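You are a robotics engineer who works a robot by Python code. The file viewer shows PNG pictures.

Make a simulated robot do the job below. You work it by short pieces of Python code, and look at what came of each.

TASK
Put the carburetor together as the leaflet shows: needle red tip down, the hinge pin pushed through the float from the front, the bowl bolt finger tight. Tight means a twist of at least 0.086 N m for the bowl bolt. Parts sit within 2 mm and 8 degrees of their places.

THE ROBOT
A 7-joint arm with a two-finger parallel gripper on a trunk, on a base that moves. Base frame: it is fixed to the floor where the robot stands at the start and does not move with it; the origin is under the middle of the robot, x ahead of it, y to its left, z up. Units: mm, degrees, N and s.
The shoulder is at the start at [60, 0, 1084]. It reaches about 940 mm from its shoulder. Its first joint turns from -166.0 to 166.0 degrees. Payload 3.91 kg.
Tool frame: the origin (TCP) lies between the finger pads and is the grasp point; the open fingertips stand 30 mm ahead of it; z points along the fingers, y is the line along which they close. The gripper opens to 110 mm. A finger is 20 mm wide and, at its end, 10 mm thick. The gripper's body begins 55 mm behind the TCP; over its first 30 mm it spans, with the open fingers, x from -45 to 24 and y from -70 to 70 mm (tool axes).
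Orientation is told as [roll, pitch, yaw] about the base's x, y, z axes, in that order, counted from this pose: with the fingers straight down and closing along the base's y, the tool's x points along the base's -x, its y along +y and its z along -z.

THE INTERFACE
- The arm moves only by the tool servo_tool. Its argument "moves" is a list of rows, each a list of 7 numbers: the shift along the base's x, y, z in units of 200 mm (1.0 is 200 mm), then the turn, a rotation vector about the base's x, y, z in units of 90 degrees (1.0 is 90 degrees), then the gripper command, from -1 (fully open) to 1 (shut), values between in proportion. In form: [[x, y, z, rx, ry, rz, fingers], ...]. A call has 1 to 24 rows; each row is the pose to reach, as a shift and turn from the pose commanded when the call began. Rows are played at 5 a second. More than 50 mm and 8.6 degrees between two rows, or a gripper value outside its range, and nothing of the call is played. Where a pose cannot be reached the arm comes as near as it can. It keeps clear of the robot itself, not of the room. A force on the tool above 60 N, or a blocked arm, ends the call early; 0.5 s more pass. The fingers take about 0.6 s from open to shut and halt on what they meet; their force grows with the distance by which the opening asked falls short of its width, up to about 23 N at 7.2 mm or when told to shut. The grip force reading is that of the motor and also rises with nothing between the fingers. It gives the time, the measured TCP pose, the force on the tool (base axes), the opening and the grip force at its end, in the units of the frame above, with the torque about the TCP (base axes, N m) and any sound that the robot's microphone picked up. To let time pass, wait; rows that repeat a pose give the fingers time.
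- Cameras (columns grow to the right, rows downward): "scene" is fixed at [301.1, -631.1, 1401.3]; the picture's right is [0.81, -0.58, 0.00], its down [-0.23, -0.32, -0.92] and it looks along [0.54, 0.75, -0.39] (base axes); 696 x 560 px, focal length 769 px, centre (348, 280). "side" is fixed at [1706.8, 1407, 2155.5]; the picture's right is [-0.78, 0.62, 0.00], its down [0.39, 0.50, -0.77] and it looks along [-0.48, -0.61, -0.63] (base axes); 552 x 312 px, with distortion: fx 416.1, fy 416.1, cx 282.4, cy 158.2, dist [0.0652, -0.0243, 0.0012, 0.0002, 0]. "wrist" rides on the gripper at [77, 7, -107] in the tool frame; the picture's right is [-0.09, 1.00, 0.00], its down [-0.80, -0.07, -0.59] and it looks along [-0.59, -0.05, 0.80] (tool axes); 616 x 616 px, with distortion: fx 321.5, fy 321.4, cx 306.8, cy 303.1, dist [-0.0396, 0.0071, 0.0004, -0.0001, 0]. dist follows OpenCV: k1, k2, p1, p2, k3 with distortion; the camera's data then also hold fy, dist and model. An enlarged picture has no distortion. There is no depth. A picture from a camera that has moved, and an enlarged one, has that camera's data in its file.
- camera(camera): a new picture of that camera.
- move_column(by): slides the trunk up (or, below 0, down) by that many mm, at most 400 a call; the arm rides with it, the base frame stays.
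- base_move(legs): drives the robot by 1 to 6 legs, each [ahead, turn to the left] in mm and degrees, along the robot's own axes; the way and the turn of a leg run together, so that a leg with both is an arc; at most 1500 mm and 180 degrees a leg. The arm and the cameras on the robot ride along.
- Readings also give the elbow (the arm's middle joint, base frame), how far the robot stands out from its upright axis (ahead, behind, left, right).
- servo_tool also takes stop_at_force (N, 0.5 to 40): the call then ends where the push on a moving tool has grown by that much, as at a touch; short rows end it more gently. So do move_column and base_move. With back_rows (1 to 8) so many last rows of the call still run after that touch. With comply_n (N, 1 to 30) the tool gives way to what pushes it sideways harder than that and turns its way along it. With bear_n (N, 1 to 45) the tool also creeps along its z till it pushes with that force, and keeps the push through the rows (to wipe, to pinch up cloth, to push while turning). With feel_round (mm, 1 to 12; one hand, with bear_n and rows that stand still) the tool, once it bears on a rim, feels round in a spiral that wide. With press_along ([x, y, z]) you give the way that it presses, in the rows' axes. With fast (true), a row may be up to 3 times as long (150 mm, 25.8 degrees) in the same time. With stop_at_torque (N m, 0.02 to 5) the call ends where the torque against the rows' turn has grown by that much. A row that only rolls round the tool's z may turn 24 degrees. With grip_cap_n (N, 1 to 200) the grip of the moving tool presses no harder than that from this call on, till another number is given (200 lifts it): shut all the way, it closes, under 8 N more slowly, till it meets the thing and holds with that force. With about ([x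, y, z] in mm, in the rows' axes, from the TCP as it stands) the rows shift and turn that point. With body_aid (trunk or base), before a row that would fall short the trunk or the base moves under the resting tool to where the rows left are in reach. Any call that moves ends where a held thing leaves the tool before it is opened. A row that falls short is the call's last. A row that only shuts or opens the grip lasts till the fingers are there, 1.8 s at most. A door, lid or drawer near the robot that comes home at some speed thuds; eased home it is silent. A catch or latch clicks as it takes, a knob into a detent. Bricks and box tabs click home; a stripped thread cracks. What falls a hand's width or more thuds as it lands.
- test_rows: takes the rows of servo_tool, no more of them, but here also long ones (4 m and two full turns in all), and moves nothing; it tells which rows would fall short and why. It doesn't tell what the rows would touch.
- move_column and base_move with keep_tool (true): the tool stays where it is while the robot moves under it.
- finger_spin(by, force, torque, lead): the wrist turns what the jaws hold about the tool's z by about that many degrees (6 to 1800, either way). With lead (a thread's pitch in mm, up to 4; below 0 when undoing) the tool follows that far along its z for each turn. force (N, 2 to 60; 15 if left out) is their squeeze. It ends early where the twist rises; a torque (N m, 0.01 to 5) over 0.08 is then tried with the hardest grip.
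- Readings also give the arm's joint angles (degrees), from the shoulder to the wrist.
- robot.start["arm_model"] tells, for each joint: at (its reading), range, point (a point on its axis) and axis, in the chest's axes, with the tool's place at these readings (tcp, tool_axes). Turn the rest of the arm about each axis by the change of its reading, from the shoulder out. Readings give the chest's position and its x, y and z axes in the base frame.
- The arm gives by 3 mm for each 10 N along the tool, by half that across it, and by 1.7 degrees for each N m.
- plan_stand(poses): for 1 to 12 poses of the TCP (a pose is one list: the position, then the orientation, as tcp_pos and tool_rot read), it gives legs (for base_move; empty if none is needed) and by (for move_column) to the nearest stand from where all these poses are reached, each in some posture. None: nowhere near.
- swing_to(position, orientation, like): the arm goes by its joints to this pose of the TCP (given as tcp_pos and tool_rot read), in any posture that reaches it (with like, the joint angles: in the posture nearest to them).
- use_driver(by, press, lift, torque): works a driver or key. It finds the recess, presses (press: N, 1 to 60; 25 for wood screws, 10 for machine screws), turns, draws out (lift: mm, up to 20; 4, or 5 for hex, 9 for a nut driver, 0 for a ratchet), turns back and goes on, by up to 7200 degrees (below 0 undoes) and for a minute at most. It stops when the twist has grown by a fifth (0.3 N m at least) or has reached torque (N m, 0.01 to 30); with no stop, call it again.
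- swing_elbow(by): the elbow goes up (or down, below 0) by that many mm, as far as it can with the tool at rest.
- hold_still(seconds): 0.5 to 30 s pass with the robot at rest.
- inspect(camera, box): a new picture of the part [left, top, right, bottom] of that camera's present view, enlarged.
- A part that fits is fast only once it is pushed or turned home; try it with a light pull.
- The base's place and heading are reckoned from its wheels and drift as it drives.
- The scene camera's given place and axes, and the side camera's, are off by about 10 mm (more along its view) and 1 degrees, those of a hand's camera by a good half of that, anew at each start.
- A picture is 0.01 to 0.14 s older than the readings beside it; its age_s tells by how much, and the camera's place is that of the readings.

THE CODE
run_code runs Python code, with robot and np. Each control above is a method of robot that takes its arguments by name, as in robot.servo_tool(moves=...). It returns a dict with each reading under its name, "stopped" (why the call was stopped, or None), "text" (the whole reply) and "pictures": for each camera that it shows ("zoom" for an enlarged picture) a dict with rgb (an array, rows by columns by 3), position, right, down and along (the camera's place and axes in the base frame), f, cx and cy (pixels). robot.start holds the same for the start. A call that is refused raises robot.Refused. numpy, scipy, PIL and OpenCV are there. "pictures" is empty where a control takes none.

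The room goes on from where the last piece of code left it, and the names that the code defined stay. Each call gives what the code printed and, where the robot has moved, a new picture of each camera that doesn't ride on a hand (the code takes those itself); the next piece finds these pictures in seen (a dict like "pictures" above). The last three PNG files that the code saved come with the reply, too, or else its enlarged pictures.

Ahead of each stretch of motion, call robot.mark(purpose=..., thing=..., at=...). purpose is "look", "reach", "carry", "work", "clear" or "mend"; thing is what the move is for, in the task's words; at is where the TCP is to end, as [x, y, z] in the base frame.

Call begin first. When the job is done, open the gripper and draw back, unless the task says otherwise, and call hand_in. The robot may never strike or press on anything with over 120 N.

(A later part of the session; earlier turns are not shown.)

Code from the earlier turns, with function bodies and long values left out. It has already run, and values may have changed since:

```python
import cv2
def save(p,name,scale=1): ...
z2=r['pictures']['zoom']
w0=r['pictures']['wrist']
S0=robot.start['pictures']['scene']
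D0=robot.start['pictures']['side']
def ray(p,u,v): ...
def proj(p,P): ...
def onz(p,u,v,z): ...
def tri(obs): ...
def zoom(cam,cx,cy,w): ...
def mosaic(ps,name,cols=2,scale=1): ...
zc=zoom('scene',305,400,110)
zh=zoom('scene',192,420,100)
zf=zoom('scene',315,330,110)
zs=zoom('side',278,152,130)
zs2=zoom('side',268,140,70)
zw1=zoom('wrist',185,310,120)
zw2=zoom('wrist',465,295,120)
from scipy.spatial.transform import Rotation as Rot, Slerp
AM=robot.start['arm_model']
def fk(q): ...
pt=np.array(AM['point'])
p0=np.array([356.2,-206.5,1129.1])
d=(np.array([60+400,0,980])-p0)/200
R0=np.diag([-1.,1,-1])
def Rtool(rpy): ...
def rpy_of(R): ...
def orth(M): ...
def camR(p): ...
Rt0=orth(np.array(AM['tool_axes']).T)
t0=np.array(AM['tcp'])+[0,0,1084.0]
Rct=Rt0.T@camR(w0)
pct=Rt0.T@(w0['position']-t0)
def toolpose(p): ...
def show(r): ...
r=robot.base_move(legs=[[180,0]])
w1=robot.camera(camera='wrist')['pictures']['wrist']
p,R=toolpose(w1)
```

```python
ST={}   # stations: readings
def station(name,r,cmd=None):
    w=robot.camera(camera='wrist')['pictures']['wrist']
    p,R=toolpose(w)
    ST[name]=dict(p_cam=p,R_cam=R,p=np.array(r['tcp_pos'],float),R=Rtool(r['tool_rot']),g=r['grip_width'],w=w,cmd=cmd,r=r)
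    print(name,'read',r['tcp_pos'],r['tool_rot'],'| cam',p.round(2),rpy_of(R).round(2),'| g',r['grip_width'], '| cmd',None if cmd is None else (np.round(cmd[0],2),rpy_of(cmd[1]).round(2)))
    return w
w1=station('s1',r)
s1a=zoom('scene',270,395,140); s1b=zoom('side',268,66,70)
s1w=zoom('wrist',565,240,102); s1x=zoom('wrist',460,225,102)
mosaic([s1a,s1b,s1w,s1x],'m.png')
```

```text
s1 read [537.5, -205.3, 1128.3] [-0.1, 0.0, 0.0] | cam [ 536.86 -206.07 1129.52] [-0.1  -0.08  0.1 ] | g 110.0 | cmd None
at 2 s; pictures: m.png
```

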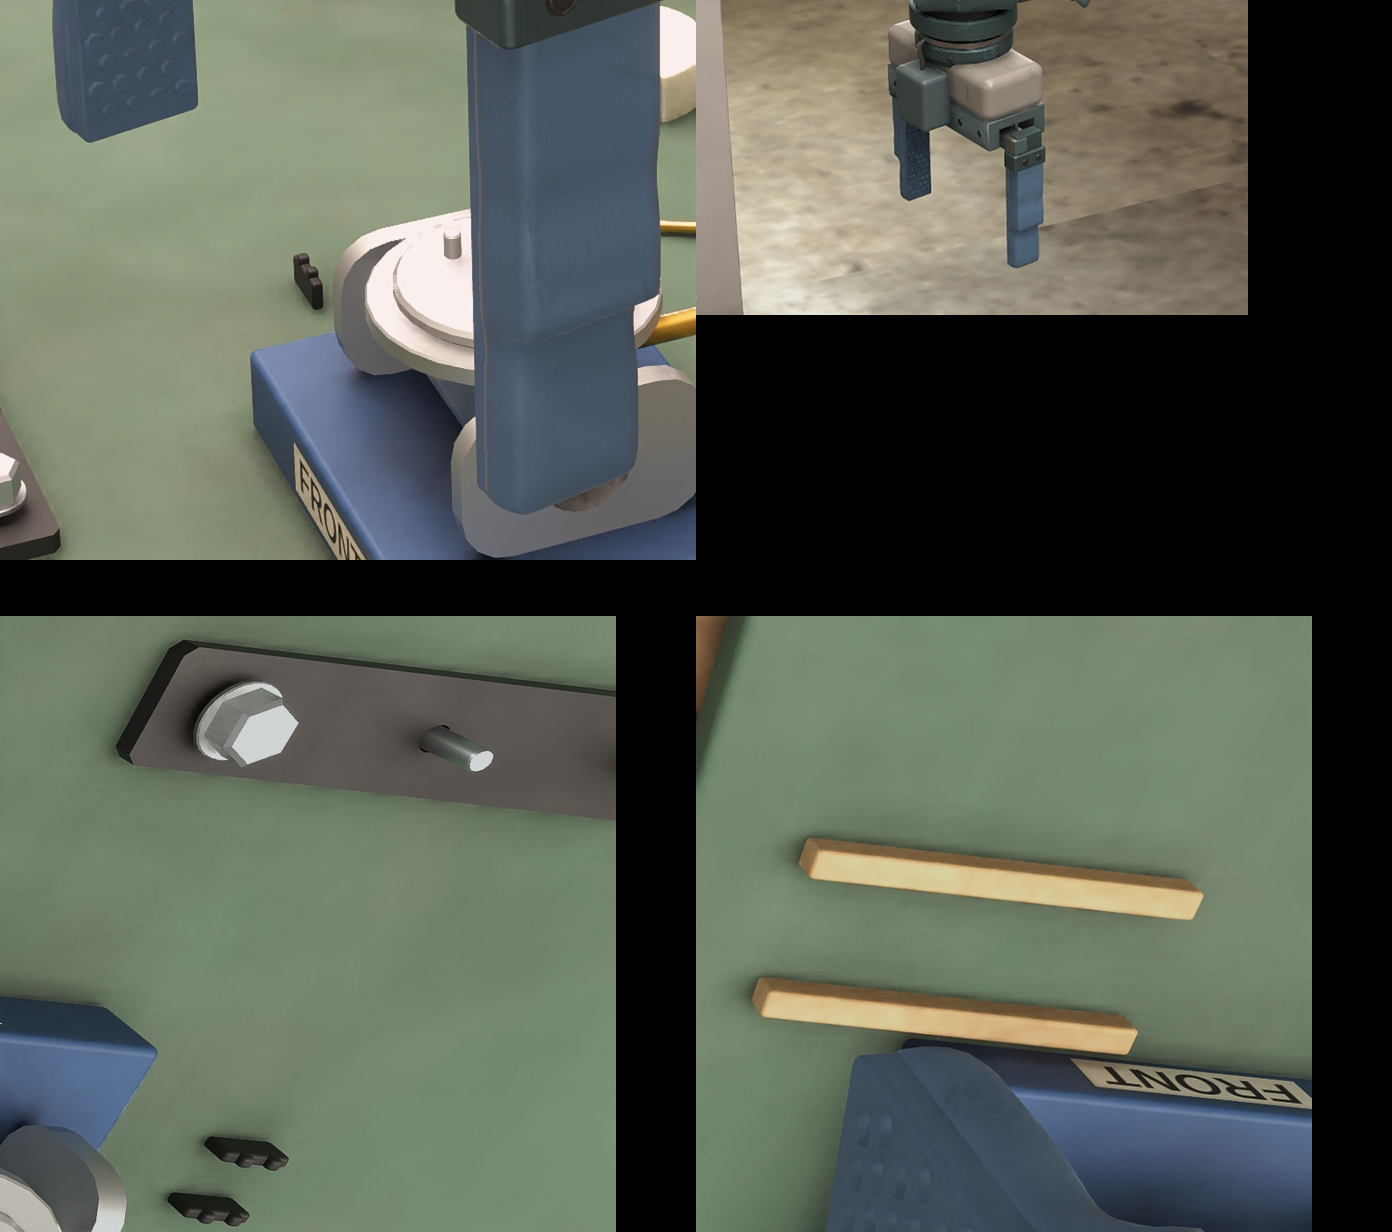

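```python
CMD=[np.array([536.8,-206.0,1129.1]),Rtool([0,0,0]),110.0]
def gcmd(w): return float(np.clip(1-2*w/110,-1,1))
def make_rows(way,speed=40,turn=8.0,blend=25,hold=1,ease=True,nmin=1):
    """way: list of (pos, R or None, width or None); rounded corners, eased ends"""
    Ps=[CMD[0]];Rs=[CMD[1]];Gs=[CMD[2]]
    for p,R,g in way:
        Ps.append(np.array(p,float));Rs.append(Rs[-1] if R is None else R);Gs.append(Gs[-1] if g is None else g)
    Ps=np.array(Ps); RR=Rot.from_matrix(np.array(Rs))
    cost=[max(np.linalg.norm(Ps[i+1]-Ps[i])/speed,np.degrees((RR[i+1]*RR[i].inv()).magnitude())/turn,1e-3) for i in range(len(way))]
    T=np.concatenate([[0],np.cumsum(cost)]); sl=Slerp(T,RR)
    def lin(t): return np.array([np.interp(t,T,Ps[:,k]) for k in range(3)])
    def pos(t):
        for i in range(1,len(T)-1):
            la=np.linalg.norm(Ps[i]-Ps[i-1])+1e-9; lb=np.linalg.norm(Ps[i+1]-Ps[i])+1e-9
            a=cost[i-1]*min(.45,blend/la); b=cost[i]*min(.45,blend/lb)
            if T[i]-a<t<T[i]+b:
                s=(t-T[i]+a)/(a+b); return (1-s)**2*lin(T[i]-a)+2*s*(1-s)*Ps[i]+s*s*lin(T[i]+b)
        return lin(t)
    n=max(nmin,int(np.ceil(T[-1])))
    while True:
        wts=np.ones(n)
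        if ease and n>=3: wts[0]=.5; wts[-1]=.4
        if ease and n>=6: wts[1]=.85; wts[-2]=.75
        if wts.sum()>=T[-1]-1e-9: break
        n+=1
    ts=np.minimum(np.cumsum(wts)/wts.sum()*T[-1],T[-1])
    out=[(pos(t),sl(t).as_matrix(),float(np.interp(t,T,Gs))) for t in ts]
    return out+[out[-1]]*hold
def rel(rows):
    return [[*((p-CMD[0])/200).tolist(),*(np.degrees(Rot.from_matrix(R@CMD[1].T).as_rotvec())/90).tolist(),gcmd(g)] for p,R,g in rows]
def go(way,speed=40,turn=8.0,blend=25,hold=0,ease=True,nmin=1,quiet=False,**kw):
    rows=make_rows(way,speed,turn,blend,hold,ease,nmin)
    for i in range(0,len(rows),24):
        ch=rows[i:i+24]
        r=robot.servo_tool(moves=rel(ch),**kw)
        if r['stopped']:
            CMD[0]=np.array(r['tcp_pos'],float); CMD[1]=ch[-1][1] if np.allclose(ch[-1][1],CMD[1]) else Rtool(r['tool_rot']); CMD[2]=ch[-1][2]
            break
        CMD[0],CMD[1],CMD[2]=ch[-1]
    if not quiet: show(r)
    return r
robot.mark(purpose='reach',thing='brass tube',at=[603,148,925])
r=go([([612,-10,1060],Rtool([0,0,-7]),80)])
w2=station('s2',r,tuple(CMD)); save(w2,'w.png')
```

```text
{'stopped': None, 'clock': 3.8, 'tcp_pos': [614.3, -10.7, 1058.6], 'tool_rot': [0.0, -0.1, -6.9], 'contact_force': [0.4, -0.6, 0.0], 'torque': [-0.05, -0.02, -0.02], 'grip_width': 79.4, 'finger_force': 0.0, 'joint angles': [8.9, 6.3, 7.7, 123.2, -1.0, 50.5, 6.3]}
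  > joints allow a turn about the tool's z of: [170.0, -180.0]
s2 read [614.3, -10.7, 1058.6] [0.0, -0.1, -6.9] | cam [ 615.25  -10.3  1060.29] [ 0.01 -0.22 -6.84] | g 79.4 | cmd (array([ 612.,  -10., 1060.]), array([ 0.,  0., -7.]))
at 4 s; pictures: scene, side, w.png
```

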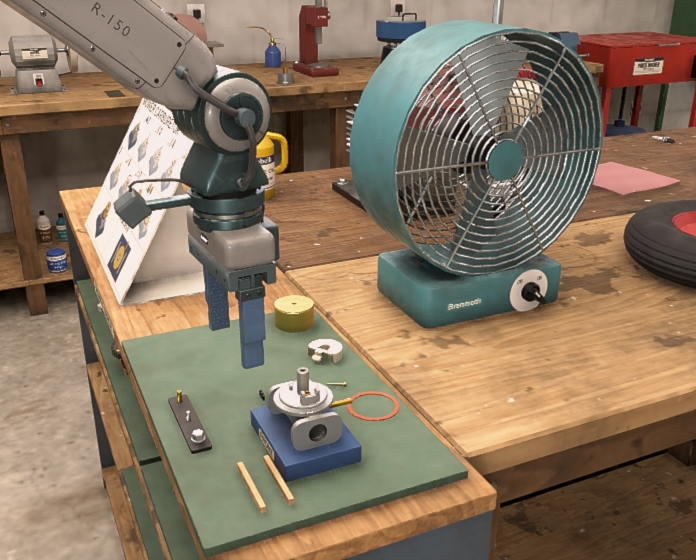

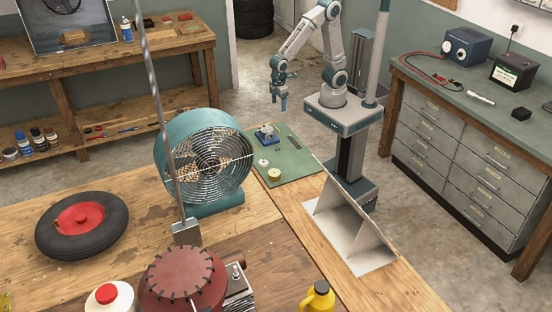

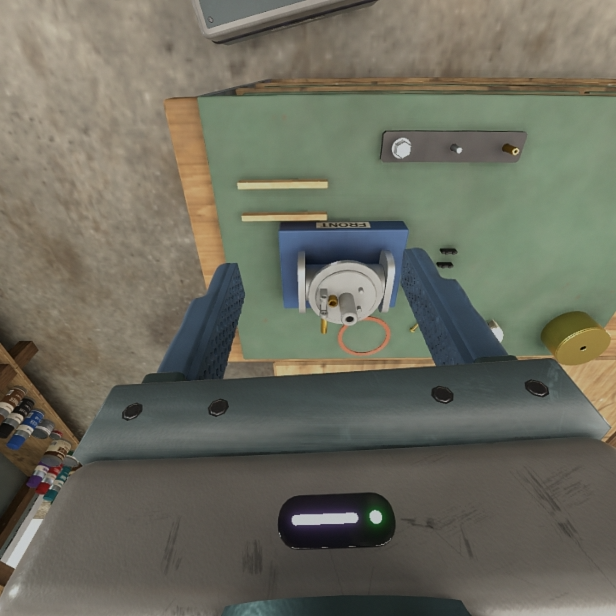

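```python
s2c=zoom('wrist',345,295,102); s2h=zoom('wrist',458,150,160); s2k=zoom('wrist',283,205,110); s2b=zoom('wrist',562,335,102)
s2L=zoom('wrist',225,290,102); s2R=zoom('wrist',425,275,102)
s2a=zoom('scene',237,340,116); s2d=zoom('side',280,102,70)
mosaic([s2c,s2h,s2k,s2b],'m.png'); mosaic([s2L,s2R,s2a,s2d],'n.png')
```

```text
at 4 s; pictures: m.png, n.png
```

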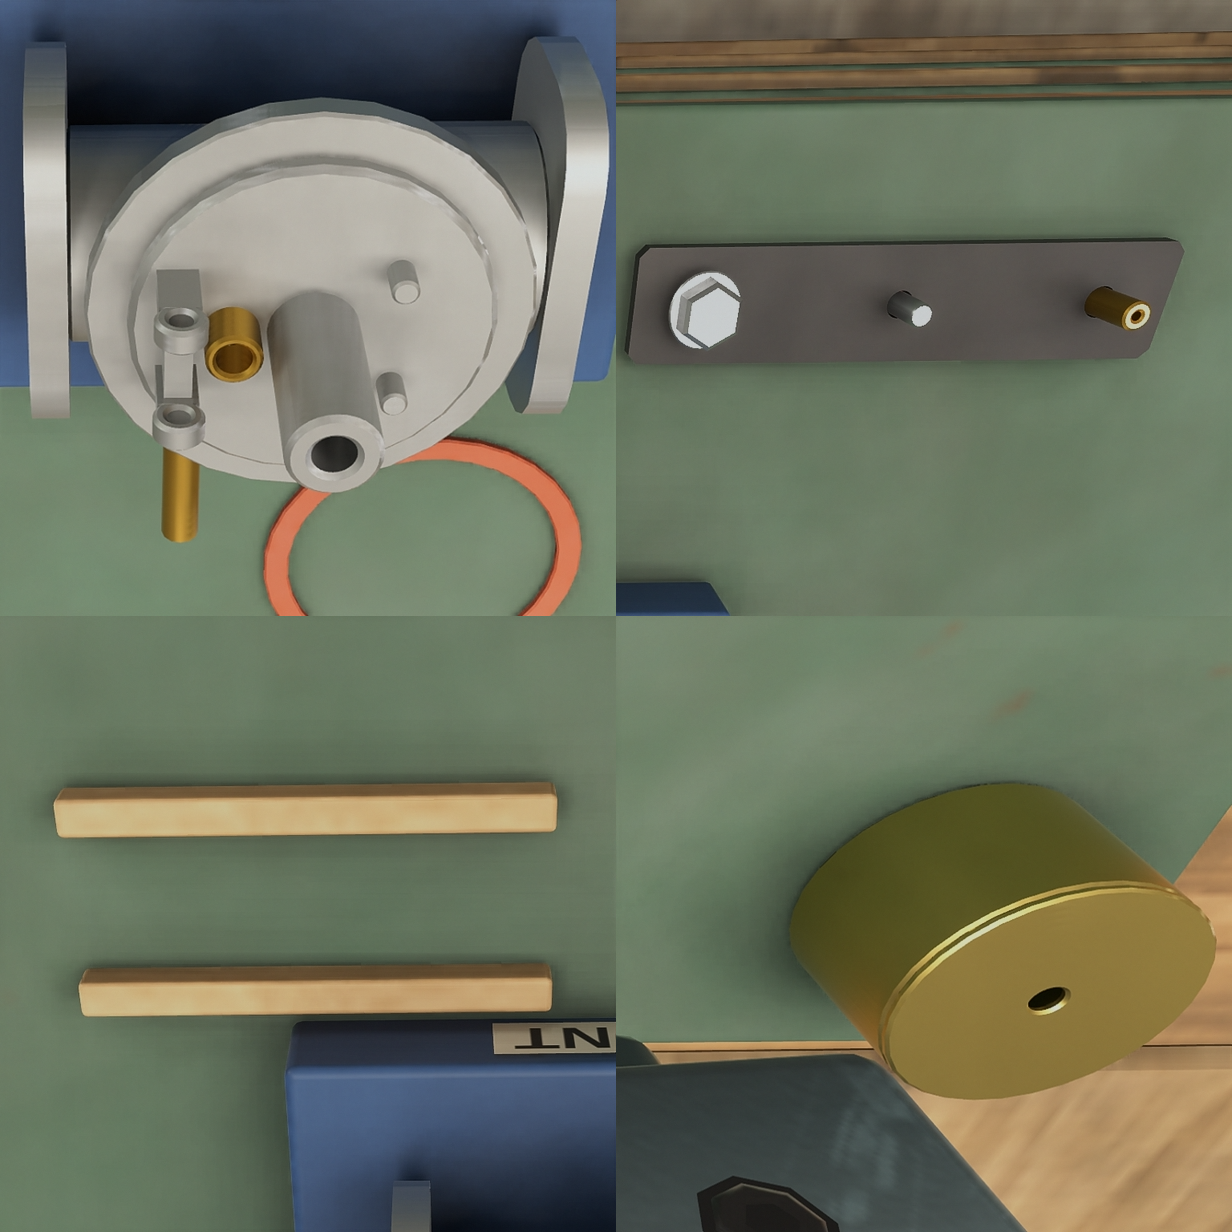

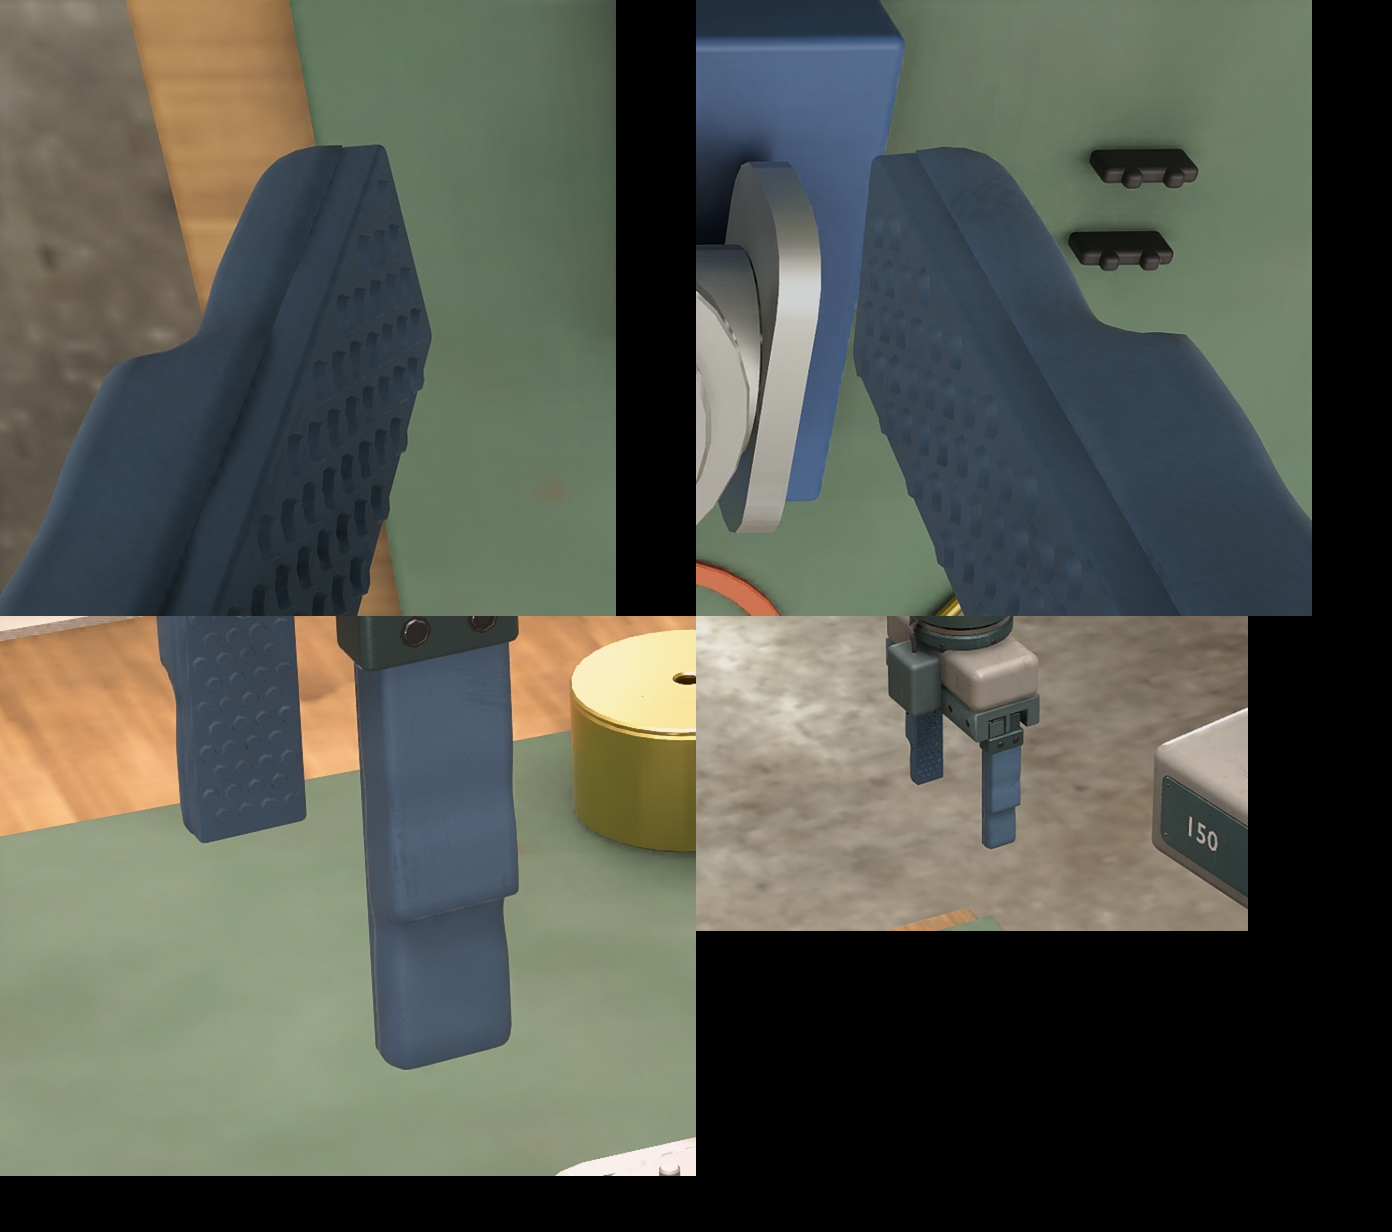

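```python
from scipy.optimize import least_squares
print(np.abs(camR(s2b)-camR(w2)).max(), s2b['f'],s2b['cx'],s2b['cy'],s2b.get('fy'),s2b.get('dist'), np.abs(camR(zs2)-camR(D0)).max())
OBS=[]  # (cam, station, name, x, y, sigma_norm)
def nxy(p,u,v):
    o,d=ray(p,u,v); c=np.linalg.solve(np.array([p['right'],p['down'],p['along']]).T,d); return c[0]/c[2],c[1]/c[2]
def ob(cam,st,p,d,s=1.2):
    for k,(u,v) in d.items():
        OBS.append((cam,st,k,*nxy(p,u,v),s/p['f']))
ob('scene',None,zc,dict(post=(335,92),seat=(364,234),peg1=(259,189),lug1=(328,245),lug2=(420,224)))
ob('scene',None,zh,dict(tube=(258,77),needle=(322,221),bolt=(391,366)))
ob('scene',None,zf,dict(bowl=(215,112)))
ob('side',None,zs2,dict(post=(265.5,27),peg1=(288.5,65),peg2=(260,72.5),tube=(516,187.5),needle=(483,154),bolt=(451,118.5)),1.5)
ob('side',None,zs,dict(bowl=(259.5,243.5)))
ob('wrist','s2',s2c,dict(post=(335,454),seat=(235,357),peg1=(405,292),peg2=(394,404),lug1=(181,321),lug2=(178,417)))
ob('wrist','s2',s2h,dict(tube=(520,316),needle=(305,316),bolt=(98,317)))
ob('wrist','s2',s2b,dict(bowl=(433,385)))
ob('wrist','s2',s2k,dict(k1a=(56.5,202),k1b=(557,196),k2a=(81,383),k2b=(552,378)),2.5)
ob('wrist','s1',s1x,dict(k1a=(116.5,247.5),k1b=(502,290),k2a=(66,387),k2b=(437,426)),2.5)
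ob('scene',None,z2,dict(k1a=(286,531),k1b=(231,426),k2a=(350,512),k2b=(292,411)),1.5)
ob('wrist','s1',s1w,dict(needle=(481,144),bolt=(264,116)))
# finger corners: F<sign x><sign y>
ob('wrist','s1',zw1,{'F+-':(422,81),'F--':(473,241)},2); ob('wrist','s1',zw2,{'F++':(156,67),'F-+':(128,239)},2)
ob('wrist','s2',s2L,{'F+-':(384,145),'F--':(432,335)},2); ob('wrist','s2',s2R,{'F++':(177,156),'F-+':(157,358)},2)
ob('scene','s1',s1a,{'F++':(87,143),'F-+':(199,107)},2); ob('scene','s2',s2a,{'F++':(203,227),'F-+':(307,204)},2)
ob('side','s1',s1b,{'F--':(210,200),'F+-':(235,192)},1.5); ob('side','s2',s2d,{'F--':(222,168),'F+-':(247,162)},1.5)
CAL=dict(scene=np.zeros(6),side=np.zeros(6),wrist=np.zeros(6),fin=np.array([10.,0.3,30.])); SP={}; LM={}
def rv(v): return Rot.from_rotvec(np.radians(v)).as_matrix()
def st_prior(s):
    S=ST[s]; return (S['p']+S['p_cam'])/2, orth(S['R']+S['R_cam'])
def st_pose(s,SP_=None):
    v=(SP if SP_ is None else SP_).get(s,np.zeros(6)); p,R=st_prior(s); return p+v[:3],rv(v[3:])@R
def cam_tool(C=None):
    v=(C or CAL)['wrist']; return pct+v[:3],rv(v[3:])@Rct
RS0,RD0=camR(S0),camR(D0)
def cam_pose(cam,s=None,C=None,SP_=None):
    C=C or CAL; v=C[cam]
    if cam=='scene': return S0['position']+v[:3],rv(v[3:])@RS0
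    if cam=='side': return D0['position']+v[:3],rv(v[3:])@RD0
    p,R=st_pose(s,SP_); a,B=cam_tool(C); return p+R@a,R@B
def finpt(k,g,C=None):
    f=(C or CAL)['fin']; return np.array([f[0]*(1 if k[1]=='+' else -1),(g/2+f[1])*(1 if k[2]=='+' else -1),f[2]])
EXTRA=[]
def ba(verbose=True,thr=2.0):
    sts=sorted({o[1] for o in OBS if o[1]}); lms=sorted({o[2] for o in OBS if o[2][0]!='F'})
    for k in lms:
        if k not in LM: LM[k]=np.array([0,0,35.]) if k[0]=='T' else np.array([700,50,900.])
    x0=np.concatenate([CAL['scene'],CAL['side'],CAL['wrist'],CAL['fin']]+[SP.get(s,np.zeros(6)) for s in sts]+[LM[k] for k in lms])
    def un(x):
        C=dict(scene=x[:6],side=x[6:12],wrist=x[12:18],fin=x[18:21]); i=21
        sp={s:x[i+6*j:i+6*j+6] for j,s in enumerate(sts)}; i+=6*len(sts)
        return C,sp,{k:x[i+3*j:i+3*j+3] for j,k in enumerate(lms)}
    def res(x):
        C,sp,L=un(x); out=[]; cc={}; tp={s:st_pose(s,sp) for s in sts}
        for cam,s,k,u,v,sg in OBS:
            key=(cam,s if cam=='wrist' else None)
            if key not in cc: cc[key]=cam_pose(cam,s,C,sp)
            o,R=cc[key]
            if k[0]=='F': X=tp[s][0]+tp[s][1]@finpt(k,ST[s]['g'],C)
            elif k[0]=='T': X=tp[s][0]+tp[s][1]@L[k]
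            else: X=L[k]
            c=R.T@(X-o); out+=[(c[0]/c[2]-u)/sg,(c[1]/c[2]-v)/sg]
        pr=[C['scene']/[12,12,12,.8,.8,.8],C['side']/[12,12,12,.8,.8,.8],C['wrist']/[5,5,5,.5,.5,.5],(C['fin']-[10,.3,30])/[.5,.5,.2]]+[sp[s]/[.55,.55,.55,.08,.08,.08] for s in sts]+[(L[k]-LM[k])/1000 for k in lms]+[np.atleast_1d(f(L)) for f in EXTRA]
        return np.concatenate([out]+pr)
    so=least_squares(res,x0,method='lm'); C,sp,L=un(so.x); CAL.update(C); SP.update(sp); LM.update(L)
    e=so.fun[:2*len(OBS)].reshape(-1,2)
    print('rms',np.sqrt((e**2).mean()).round(2),[(o[:3],ee.round(1).tolist()) for o,ee in zip(OBS,e) if np.abs(ee).max()>thr])
    cov=np.linalg.inv(so.jac.T@so.jac); sd=un(np.sqrt(np.diag(cov)))
    if verbose:
        for k in C: print(k,C[k].round(2),sd[0][k].round(2))
        for s in sts: print(s,sp[s].round(2),st_pose(s)[0].round(2),rpy_of(st_pose(s)[1]).round(2))
        for k in lms: print(k,L[k].round(2),sd[2][k].round(2))
    return sd
np.set_printoptions(suppress=True,linewidth=160)
_=ba()
```

```text
0.0 1810.6 -1168.6 122.6 None None 0.0
rms 0.39 []
scene [ 3.09  8.59 -6.46 -0.43 -0.25 -0.42] [2.24 2.51 2.35 0.18 0.26 0.13]
side [-0.39 -6.57 -2.03 -0.07  0.14  0.13] [8.78 7.2  9.73 0.24 0.3  0.17]
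wrist [ 6.65 -6.27 -1.29  0.01 -0.06  0.1 ] [0.77 0.59 0.77 0.17 0.28 0.11]
fin [ 9.67  0.75 30.  ] [0.08 0.22 0.2 ]
s1 [ 0.03  0.02 -0.04  0.04 -0.01  0.  ] [ 537.21 -205.66 1128.87] [-0.06 -0.05  0.05]
s2 [-0.03 -0.02  0.06 -0.04  0.01  0.01] [ 614.74  -10.52 1059.51] [-0.03 -0.16 -6.86]
bolt [599.72  65.3  889.38] [0.99 0.86 0.97]
bowl [852.65 261.55 906.86] [1.67 1.79 1.66]
k1a [601.6  -77.3  879.59] [1.06 0.77 1.09]
k1b [617.34   0.75 879.7 ] [1.08 0.85 1.18]
k2a [630.8  -83.32 879.74] [1.08 0.8  1.13]
k2b [646.81  -5.11 879.47] [1.12 0.88 1.22]
lug1 [686.34 -18.21 950.51] [0.81 0.69 0.85]
lug2 [702.96 -21.62 950.47] [0.84 0.71 0.9 ]
needle [608.47 108.91 890.7 ] [1.01 0.97 1.05]
peg1 [692.17  13.02 944.29] [0.85 0.73 0.88]
peg2 [711.84   9.23 944.39] [1.08 0.76 1.19]
post [699.7   -0.46 967.83] [0.79 0.68 0.85]
seat [697.62 -12.16 945.64] [0.85 0.72 0.89]
tube [617.09 152.58 893.99] [1.05 1.1  1.13]
at 4 s; pictures: none, as the robot has not moved
```

```python
def cal(p,cam,s=None):
    """picture with calibrated pose"""
    o,R=cam_pose(cam,s); q=dict(p); q.update(position=o,right=R[:,0],down=R[:,1],along=R[:,2]); return q
def caltool(p):
    o,R=cam_tool(); q=dict(p); q.update(position=o,right=R[:,0],down=R[:,1],along=R[:,2]); return q
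def look(cam,X,s=None,w=None):
    base={'scene':S0,'side':D0,'wrist':w0}[cam]; H,W=base['rgb'].shape[:2]
    w=w or W/6
    u,v=proj(cal(base,cam,s),X)[0]; h=w*H/W
    u=np.clip(u,w/2,W-w/2); v=np.clip(v,h/2,H-h/2)
    return zoom(cam,u,v,w)
def draw(p,cam,s=None,pts=(),curves=(),scale=1,col=(255,0,255)):
    im=np.ascontiguousarray(np.asarray(p['rgb']).astype(np.uint8)); q=cal(p,cam,s)
    if scale!=1: im=cv2.resize(im,None,fx=scale,fy=scale,interpolation=cv2.INTER_CUBIC)
    for X in pts:
        u,v=proj(q,X)[0]*scale; cv2.drawMarker(im,(int(round(u)),int(round(v))),col,cv2.MARKER_CROSS,9,1)
    for c in curves:
        uv=(proj(q,c)*scale*16).round().astype(np.int32); cv2.polylines(im,[uv],False,col,1,cv2.LINE_AA,4)
    return im
def circ(c,r,n=(0,0,1),N=48):
    n=np.array(n,float); n/=np.linalg.norm(n); a=np.cross(n,[1,0.01,0.02]); a/=np.linalg.norm(a); b=np.cross(n,a)
    t=np.linspace(0,2*np.pi,N+1)[:,None]; return np.array(c)+r*(a*np.cos(t)+b*np.sin(t))
def fins(s):
    p,R=st_pose(s); return [p+R@finpt(k,ST[s]['g']) for k in ('F+-','F--','F++','F-+')]
YAW=-11.4
robot.mark(purpose='reach',thing='brass tube',at=[617,152.6,918])
r=go([([617,140,965],Rtool([0,0,YAW]),30),([615.5,152.8,931],None,22)])
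w3=station('s3',r,tuple(CMD))
s3t=look('wrist',LM['tube'],'s3'); s3a=look('scene',LM['tube'],'s3'); s3n=look('wrist',(LM['needle']+LM['bolt'])/2,'s3',160); s3c=look('wrist',LM['bowl'],'s3')
mosaic([s3t,s3a,s3n,w3],'m.png')
for c,p_ in (('wrist',s3t),('scene',s3a)): print(proj(cal(p_,c,'s3'),fins('s3')+[LM['tube']]).round())
```

```text
{'stopped': None, 'clock': 5.7, 'tcp_pos': [617.5, 151.5, 928.9], 'tool_rot': [0.0, -0.2, -11.3], 'contact_force': [-0.5, -0.4, 0.7], 'torque': [-0.03, 0.03, 0.04], 'grip_width': 22.4, 'finger_force': 0.0, 'joint angles': [-12.5, 24.7, 10.9, 124.3, -8.7, 31.6, 41.3]}
  > joints allow a turn about the tool's z of: [200.0, -260.0]
s3 read [617.5, 151.5, 928.9] [0.0, -0.2, -11.3] | cam [618.55 152.11 930.34] [  0.09  -0.11 -11.21] | g 22.4 | cmd (array([615.5, 152.8, 931. ]), array([  0. ,   0. , -11.4]))
[[149. 263.]
 [174. 458.]
 [442. 239.]
 [447. 438.]
 [306. 307.]]
[[319. 294.]
 [414. 273.]
 [293. 238.]
 [385. 218.]
 [349. 279.]]
at 6 s; pictures: scene, side, m.png
```

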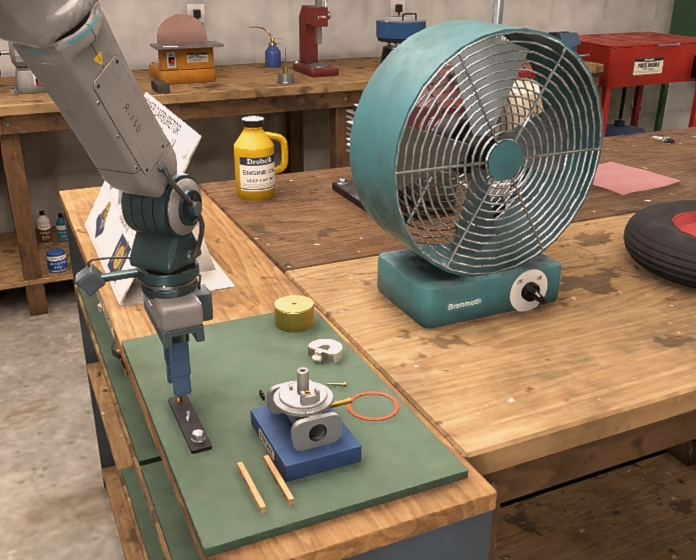

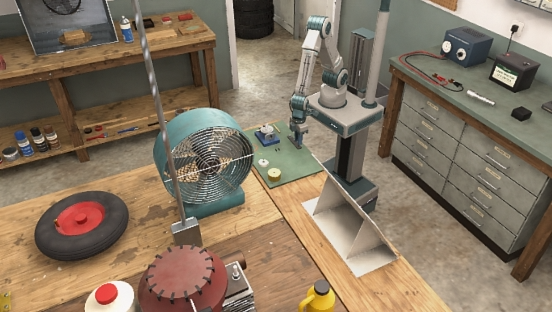

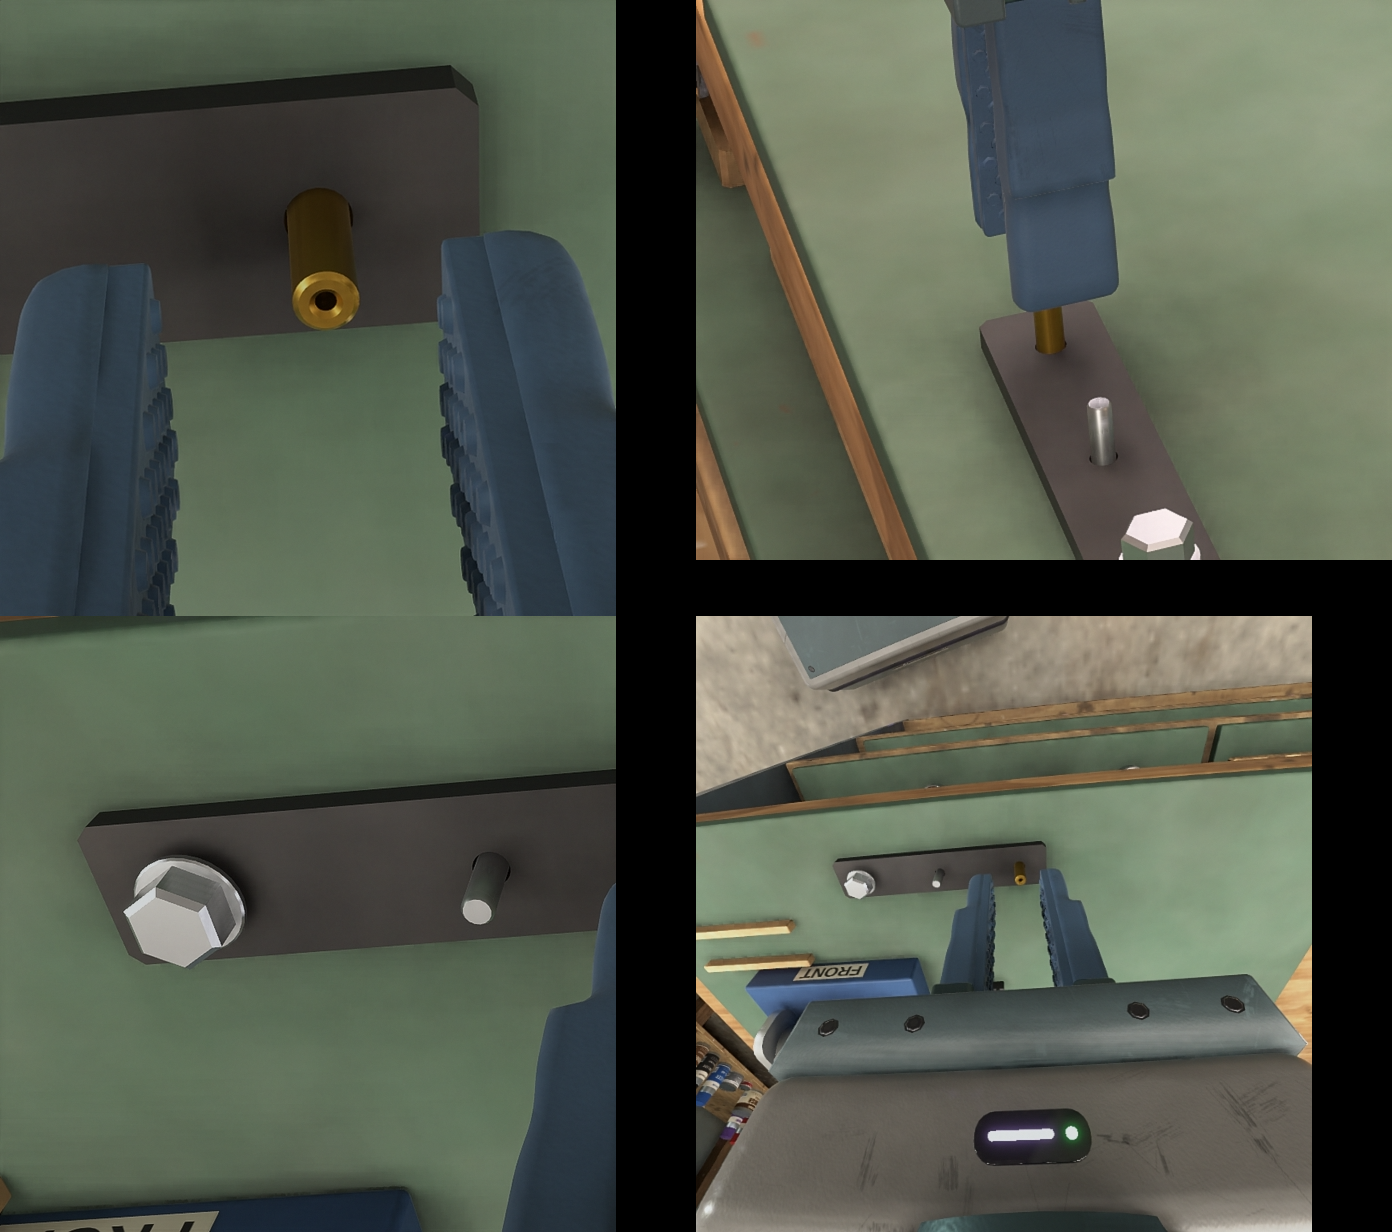

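```python
ob('wrist','s3',s3t,{'tube':(325.5,300)}); ob('wrist','s3',s3t,{'F+-':(151,264),'F++':(442,240)},2)
ob('wrist','s3',s3n,dict(needle=(478,295),bolt=(172,316)))
ob('scene','s3',s3a,{'F++':(291,237)},2); ob('scene',None,s3a,dict(needle=(403,403),bolt=(462,524)))
_=ba()
def intool(X,s):
    p,R=st_pose(s); return R.T@(np.array(X)-p)
print(intool(LM['tube'],'s3'))
X,e=tri([(cal(s3t,'wrist','s3'),319,218),(cal(zh,'scene'),265,155)]); print('tube hole',X,e)
X,e=tri([(cal(s3n,'wrist','s3'),491,253),(cal(zh,'scene'),327,285)]); print('needle hole',X,e)
def mmpp(p,cam,s,X):
    q=cal(p,cam,s); return (np.array(X)-q['position'])@q['along']/q['f']
print('tube dia',66*mmpp(s3t,'wrist','s3',LM['tube']),'needle dia',27*mmpp(zh,'scene',None,LM['needle']),'post hole',47*mmpp(s2c,'wrist','s2',LM['post']),'post',98*mmpp(s2c,'wrist','s2',LM['post']),'seat',39*mmpp(s2c,'wrist','s2',LM['seat']))
```

```text
rms 0.44 []
scene [ 2.06  7.38 -5.8  -0.45 -0.3  -0.42] [1.65 1.86 1.79 0.11 0.19 0.11]
side [ 3.2  -0.45  0.05 -0.14  0.1   0.11] [8.37 6.12 9.46 0.22 0.27 0.16]
wrist [ 6.7  -6.44 -1.21 -0.05 -0.09  0.08] [0.55 0.39 0.52 0.12 0.21 0.09]
fin [ 9.66  0.71 30.  ] [0.07 0.12 0.2 ]
s1 [-0.05 -0.04 -0.13  0.02 -0.01 -0.01] [ 537.12 -205.72 1128.78] [-0.08 -0.05  0.04]
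s2 [ 0.19  0.39 -0.15 -0.02  0.01  0.02] [ 614.96  -10.11 1059.3 ] [-0.01 -0.15 -6.85]
s3 [-0.14 -0.37  0.29 -0.    0.   -0.01] [617.88 151.44 929.91] [  0.04  -0.15 -11.26]
bolt [600.19  66.04 888.6 ] [0.53 0.48 0.57]
bowl [854.14 263.31 905.92] [1.17 1.25 1.23]
k1a [602.1  -76.91 878.54] [0.73 0.55 0.91]
k1b [617.86   1.34 878.71] [0.71 0.59 0.99]
k2a [631.39 -82.93 878.7 ] [0.77 0.57 0.94]
k2b [647.42  -4.52 878.49] [0.77 0.61 1.02]
lug1 [686.96 -17.71 949.82] [0.53 0.47 0.64]
lug2 [703.64 -21.13 949.78] [0.56 0.48 0.67]
needle [608.98 109.95 889.56] [0.53 0.48 0.59]
peg1 [692.82  13.6  943.58] [0.54 0.47 0.64]
peg2 [712.52   9.81 943.69] [0.82 0.5  1.01]
post [700.33   0.07 967.22] [0.52 0.46 0.64]
seat [698.29 -11.64 944.94] [0.56 0.48 0.66]
tube [617.63 153.84 892.77] [0.54 0.48 0.65]
[ 0.82066722  2.2735321  37.13488569]
tube hole [617.76343936 153.9135212  876.81192415] [0.16, 0.16]
needle hole [608.91562991 109.83189868 876.94272621] [0.17, 0.17]
tube dia 5.735865335509232 needle dia 4.588251276273912 post hole 6.312009320249488 post 13.161210923073401 seat 5.603304549927747
at 6 s; pictures: none, as the robot has not moved
```

```python
p,R=st_pose('s3'); d=R@(intool(LM['tube'],'s3')-[0,0,23])
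r=go([(CMD[0]+d,None,14)],speed=10)
r=go([(CMD[0],None,0)])
w4=station('s4',r,tuple(CMD))
s4t=look('wrist',LM['tube'],'s4'); s4a=look('scene',LM['tube'],'s4')
mosaic([s4t,s4a],'m.png')
```

```text
{'stopped': None, 'clock': 6.5, 'tcp_pos': [618.4, 156.9, 916.6], 'tool_rot': [-0.1, 0.0, -11.1], 'contact_force': [-0.2, -0.6, -0.4], 'torque': [-0.01, 0.0, -0.03], 'grip_width': 14.2, 'finger_force': 0.1, 'joint angles': [-13.5, 26.6, 10.3, 124.4, -9.3, 29.7, 42.2]}
  > joints allow a turn about the tool's z of: [200.0, -260.0]
{'stopped': None, 'clock': 7.0, 'tcp_pos': [618.4, 156.7, 917.0], 'tool_rot': [0.0, -0.1, -11.3], 'contact_force': [-1.1, -1.4, 0.7], 'torque': [-0.02, -0.01, 0.0], 'grip_width': 4.7, 'finger_force': 22.7, 'joint angles': [-13.6, 26.5, 10.3, 124.4, -9.3, 29.8, 42.3]}
  > mean force: [0.05, -0.53, 0.5]
  > joints allow a turn about the tool's z of: [200.0, -260.0]
s4 read [618.4, 156.7, 917.0] [0.0, -0.1, -11.3] | cam [617.12 154.68 917.84] [ -0.13  -0.02 -11.17] | g 4.7 | cmd (array([615.18, 155.19, 916.86]), array([  0. ,   0. , -11.4]))
at 7 s; pictures: scene, side, m.png
```

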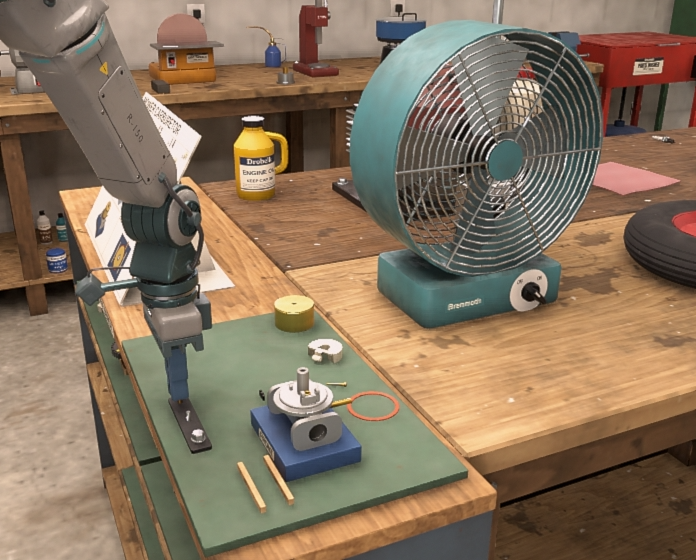

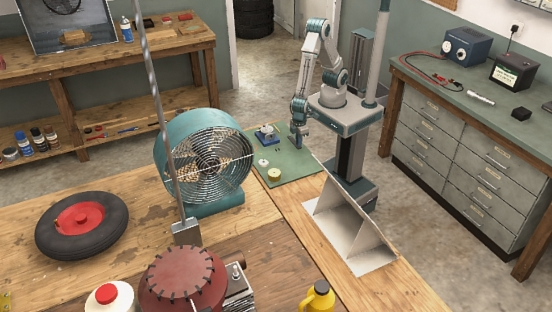

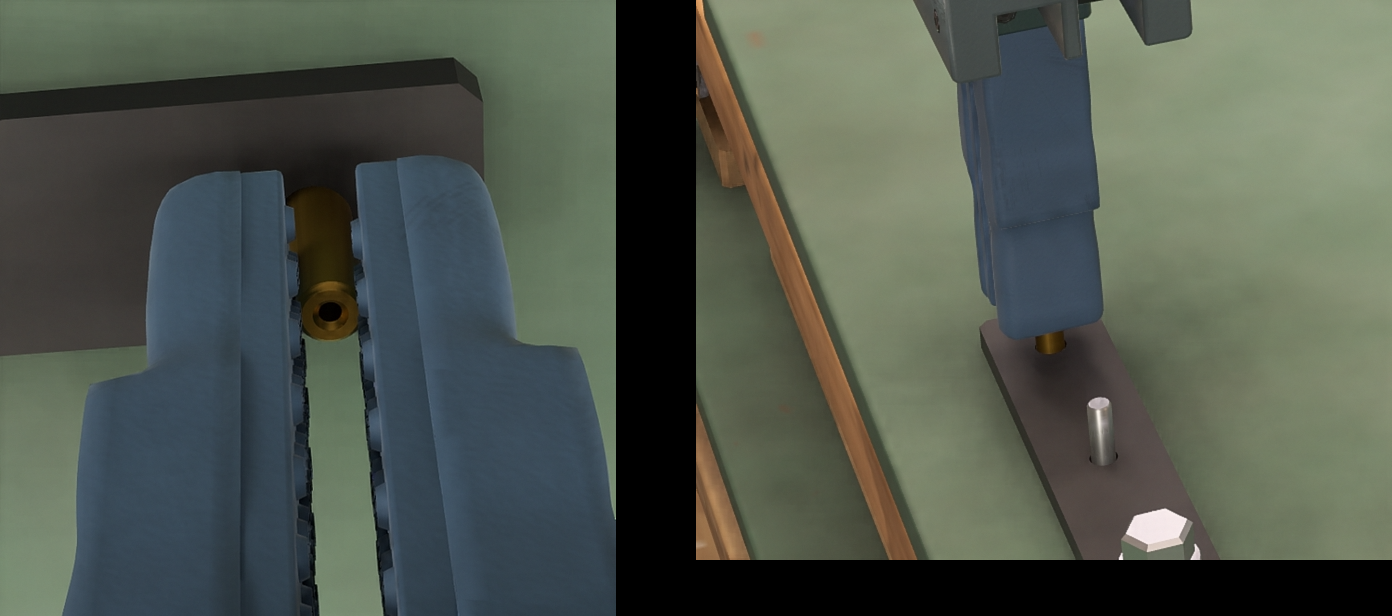

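```python
OFF=np.array([2.5,-0.3,-0.2])
robot.mark(purpose='carry',thing='brass tube',at=[700.3,0.1,1000])
T=LM['post']-OFF
r=go([(CMD[0]+[0,0,45],None,None),([T[0]-15,T[1]+28,1028],None,None),([T[0],T[1],1018],None,None)],speed=32,blend=22,hold=1)
w5=station('s5',r,tuple(CMD))
s5t=look('wrist',LM['post']+[0,0,0],'s5'); s5a=look('scene',LM['post'],'s5'); s5d=look('side',LM['post'],'s5'); s5c=look('wrist',LM['seat'],'s5')
mosaic([s5t,s5a,s5c,s5d],'m.png')
for c,p_ in (('wrist',s5t),('scene',s5a)): print(proj(cal(p_,c,'s5'),fins('s5')+[LM['post']]).round())
```

```text
{'stopped': 'stopped in row 8: the held thing left the tool; the commanded pose is now the measured one', 'clock': 8.8, 'tcp_pos': [687.6, 25.1, 1021.6], 'tool_rot': [0.1, 0.0, -11.2], 'contact_force': [0.6, 0.3, 0.4], 'torque': [-0.02, 0.04, 0.02], 'grip_width': 0.1, 'finger_force': 16.2, 'joint angles': [4.4, 19.2, 8.8, 112.5, -3.7, 48.7, 17.7]}
  > joints allow a turn about the tool's z of: [210.0, -240.0]
  > heard: thud
  > stopped in row 8: the held thing left the tool; the commanded pose is now the measured one
s5 read [687.6, 25.1, 1021.6] [0.1, 0.0, -11.2] | cam [ 687.49   24.58 1022.84] [  0.05   0.04 -11.13] | g 0.1 | cmd (array([ 687.6,   25.1, 1021.6]), array([  0. ,   0. , -11.4]))
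[[508. 171.]
 [523. 368.]
 [527. 170.]
 [541. 367.]
 [309. 308.]]
[[165. 137.]
 [264. 116.]
 [162. 133.]
 [261. 113.]
 [347. 278.]]
at 9 s; pictures: scene, side, m.png
```

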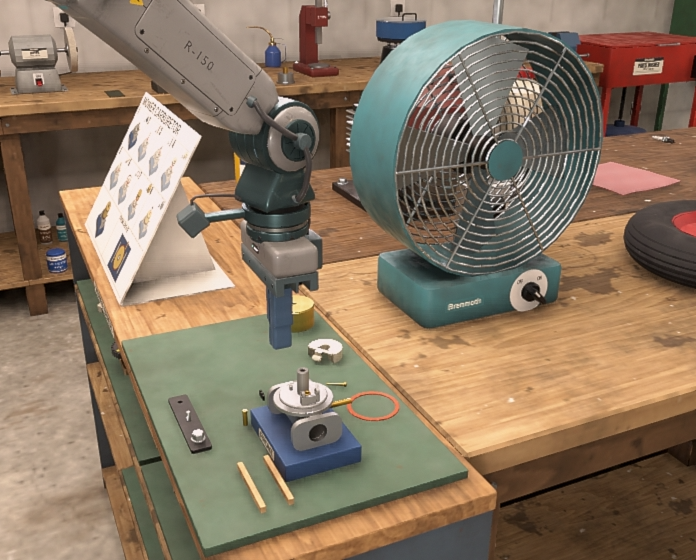

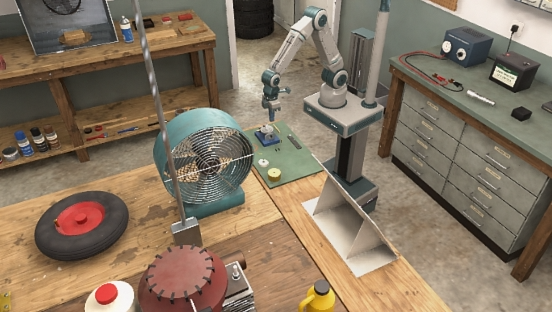

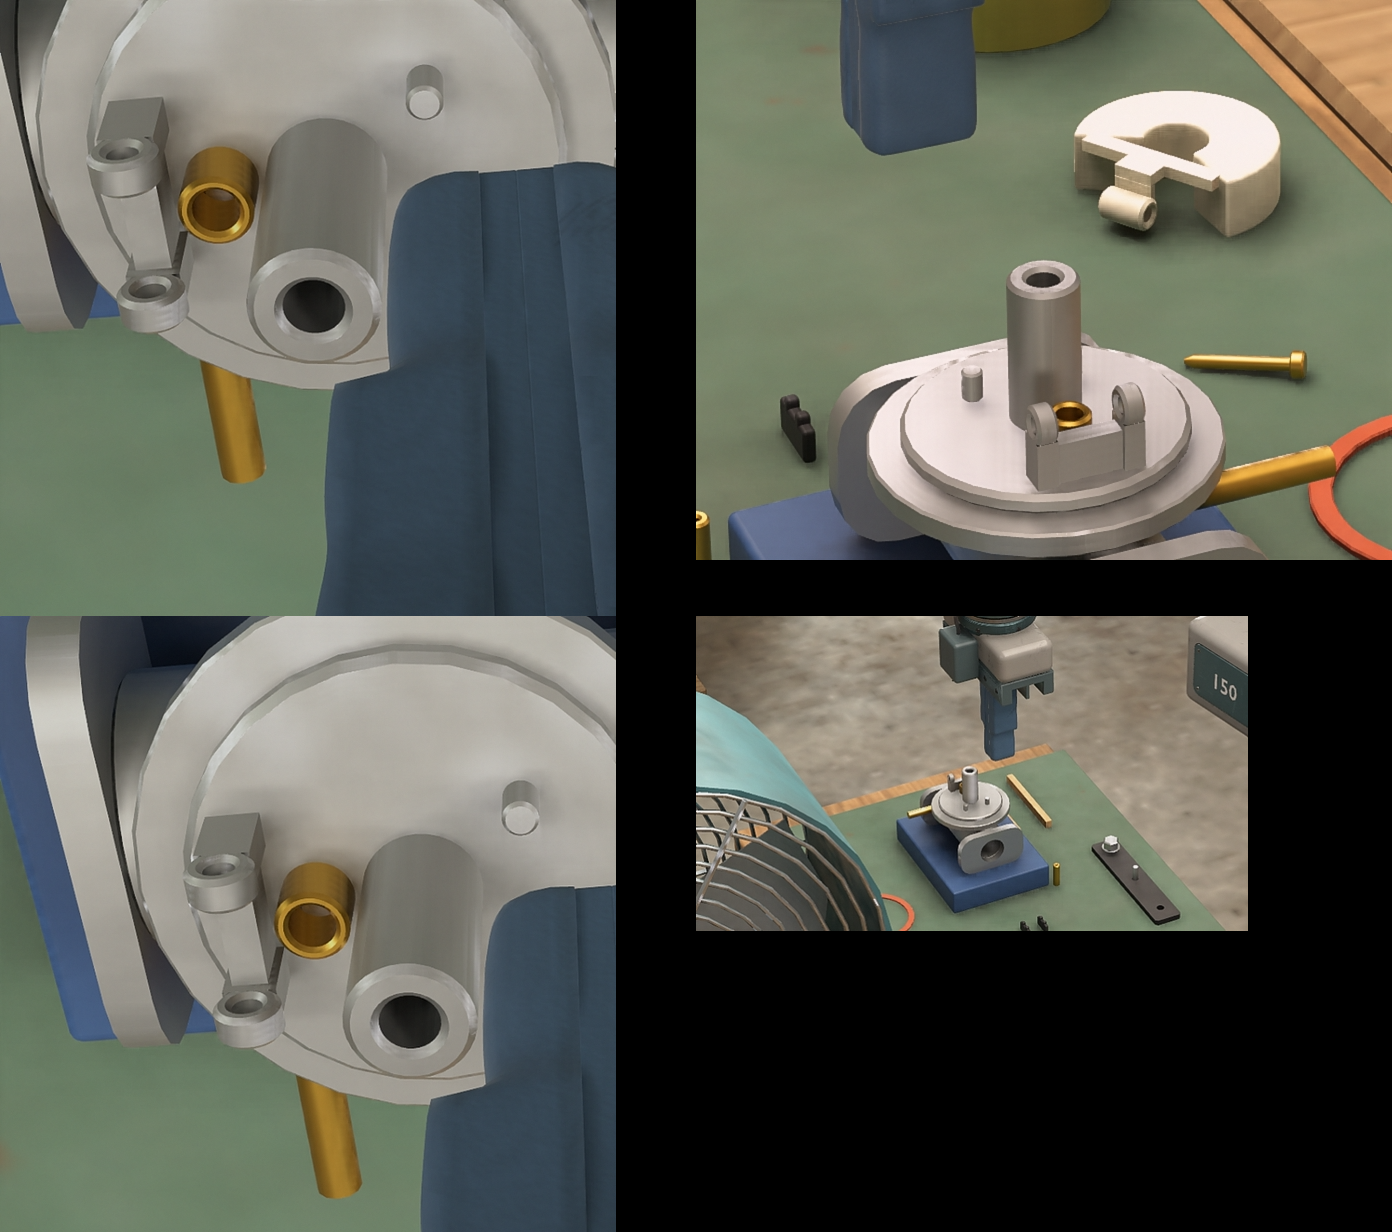

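```python
X0=np.array([662,72,885.])
s5u=look('wrist',X0,'s5'); s5v=look('scene',X0); s5x=look('side',X0,None,60); w5b=robot.camera(camera='wrist'); print(w5b['text'])
mosaic([s5u,s5v,w5b['pictures']['wrist'],s5x],'m.png')
ob('wrist','s5',s5t,dict(post=(314,305),seat=(217,209),peg1=(424,104),lug1=(122,154),lug2=(150,290)))
ob('scene',None,s5a,dict(post=(347,278),seat=(375,413),peg1=(276,371)))
_=ba()
o,d=ray(caltool(s4t),330,311); print([ (o+d*(z-o[2])/d[2]).round(2) for z in (23,24,25)])
```

```text
taken
rms 0.47 []
scene [ 2.17  7.48 -5.83 -0.44 -0.26 -0.44] [1.61 1.81 1.76 0.11 0.19 0.1 ]
side [ 4.15 -0.09 -0.61 -0.14  0.13  0.1 ] [8.35 6.08 9.43 0.22 0.27 0.16]
wrist [ 6.66 -6.44 -1.29 -0.04 -0.06  0.08] [0.53 0.38 0.51 0.11 0.2  0.09]
fin [ 9.66  0.72 30.  ] [0.07 0.12 0.2 ]
s1 [-0.03 -0.   -0.18  0.03 -0.02 -0.02] [ 537.15 -205.69 1128.73] [-0.07 -0.06  0.04]
s2 [ 0.24  0.51 -0.28 -0.01  0.01  0.01] [ 615.01   -9.99 1059.16] [-0.01 -0.15 -6.86]
s3 [-0.15 -0.24  0.22 -0.    0.   -0.01] [617.87 151.56 929.84] [  0.05  -0.15 -11.27]
s5 [-0.07 -0.28  0.25 -0.02  0.01  0.03] [ 687.48   24.56 1022.47] [  0.05   0.02 -11.14]
bolt [600.16  66.16 888.54] [0.47 0.43 0.56]
bowl [854.28 263.52 905.64] [1.11 1.17 1.19]
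k1a [602.07 -76.78 878.41] [0.66 0.51 0.89]
k1b [617.84   1.48 878.59] [0.65 0.54 0.98]
k2a [631.36 -82.81 878.55] [0.7  0.53 0.92]
k2b [647.39  -4.39 878.34] [0.71 0.56 1.01]
lug1 [686.91 -17.59 949.65] [0.44 0.38 0.59]
lug2 [703.56 -20.99 949.56] [0.46 0.4  0.62]
needle [608.96 110.08 889.5 ] [0.48 0.43 0.59]
peg1 [693.05  13.78 943.33] [0.44 0.37 0.6 ]
peg2 [712.55   9.93 943.51] [0.78 0.42 0.99]
post [700.31   0.21 967.07] [0.43 0.37 0.58]
seat [698.28 -11.57 944.87] [0.45 0.39 0.6 ]
tube [617.62 153.97 892.7 ] [0.5  0.44 0.64]
[array([ 0.29,  0.  , 23.  ]), array([-0.35, -0.  , 24.  ]), array([-0.98, -0.  , 25.  ])]
at 9 s; pictures: m.png
```

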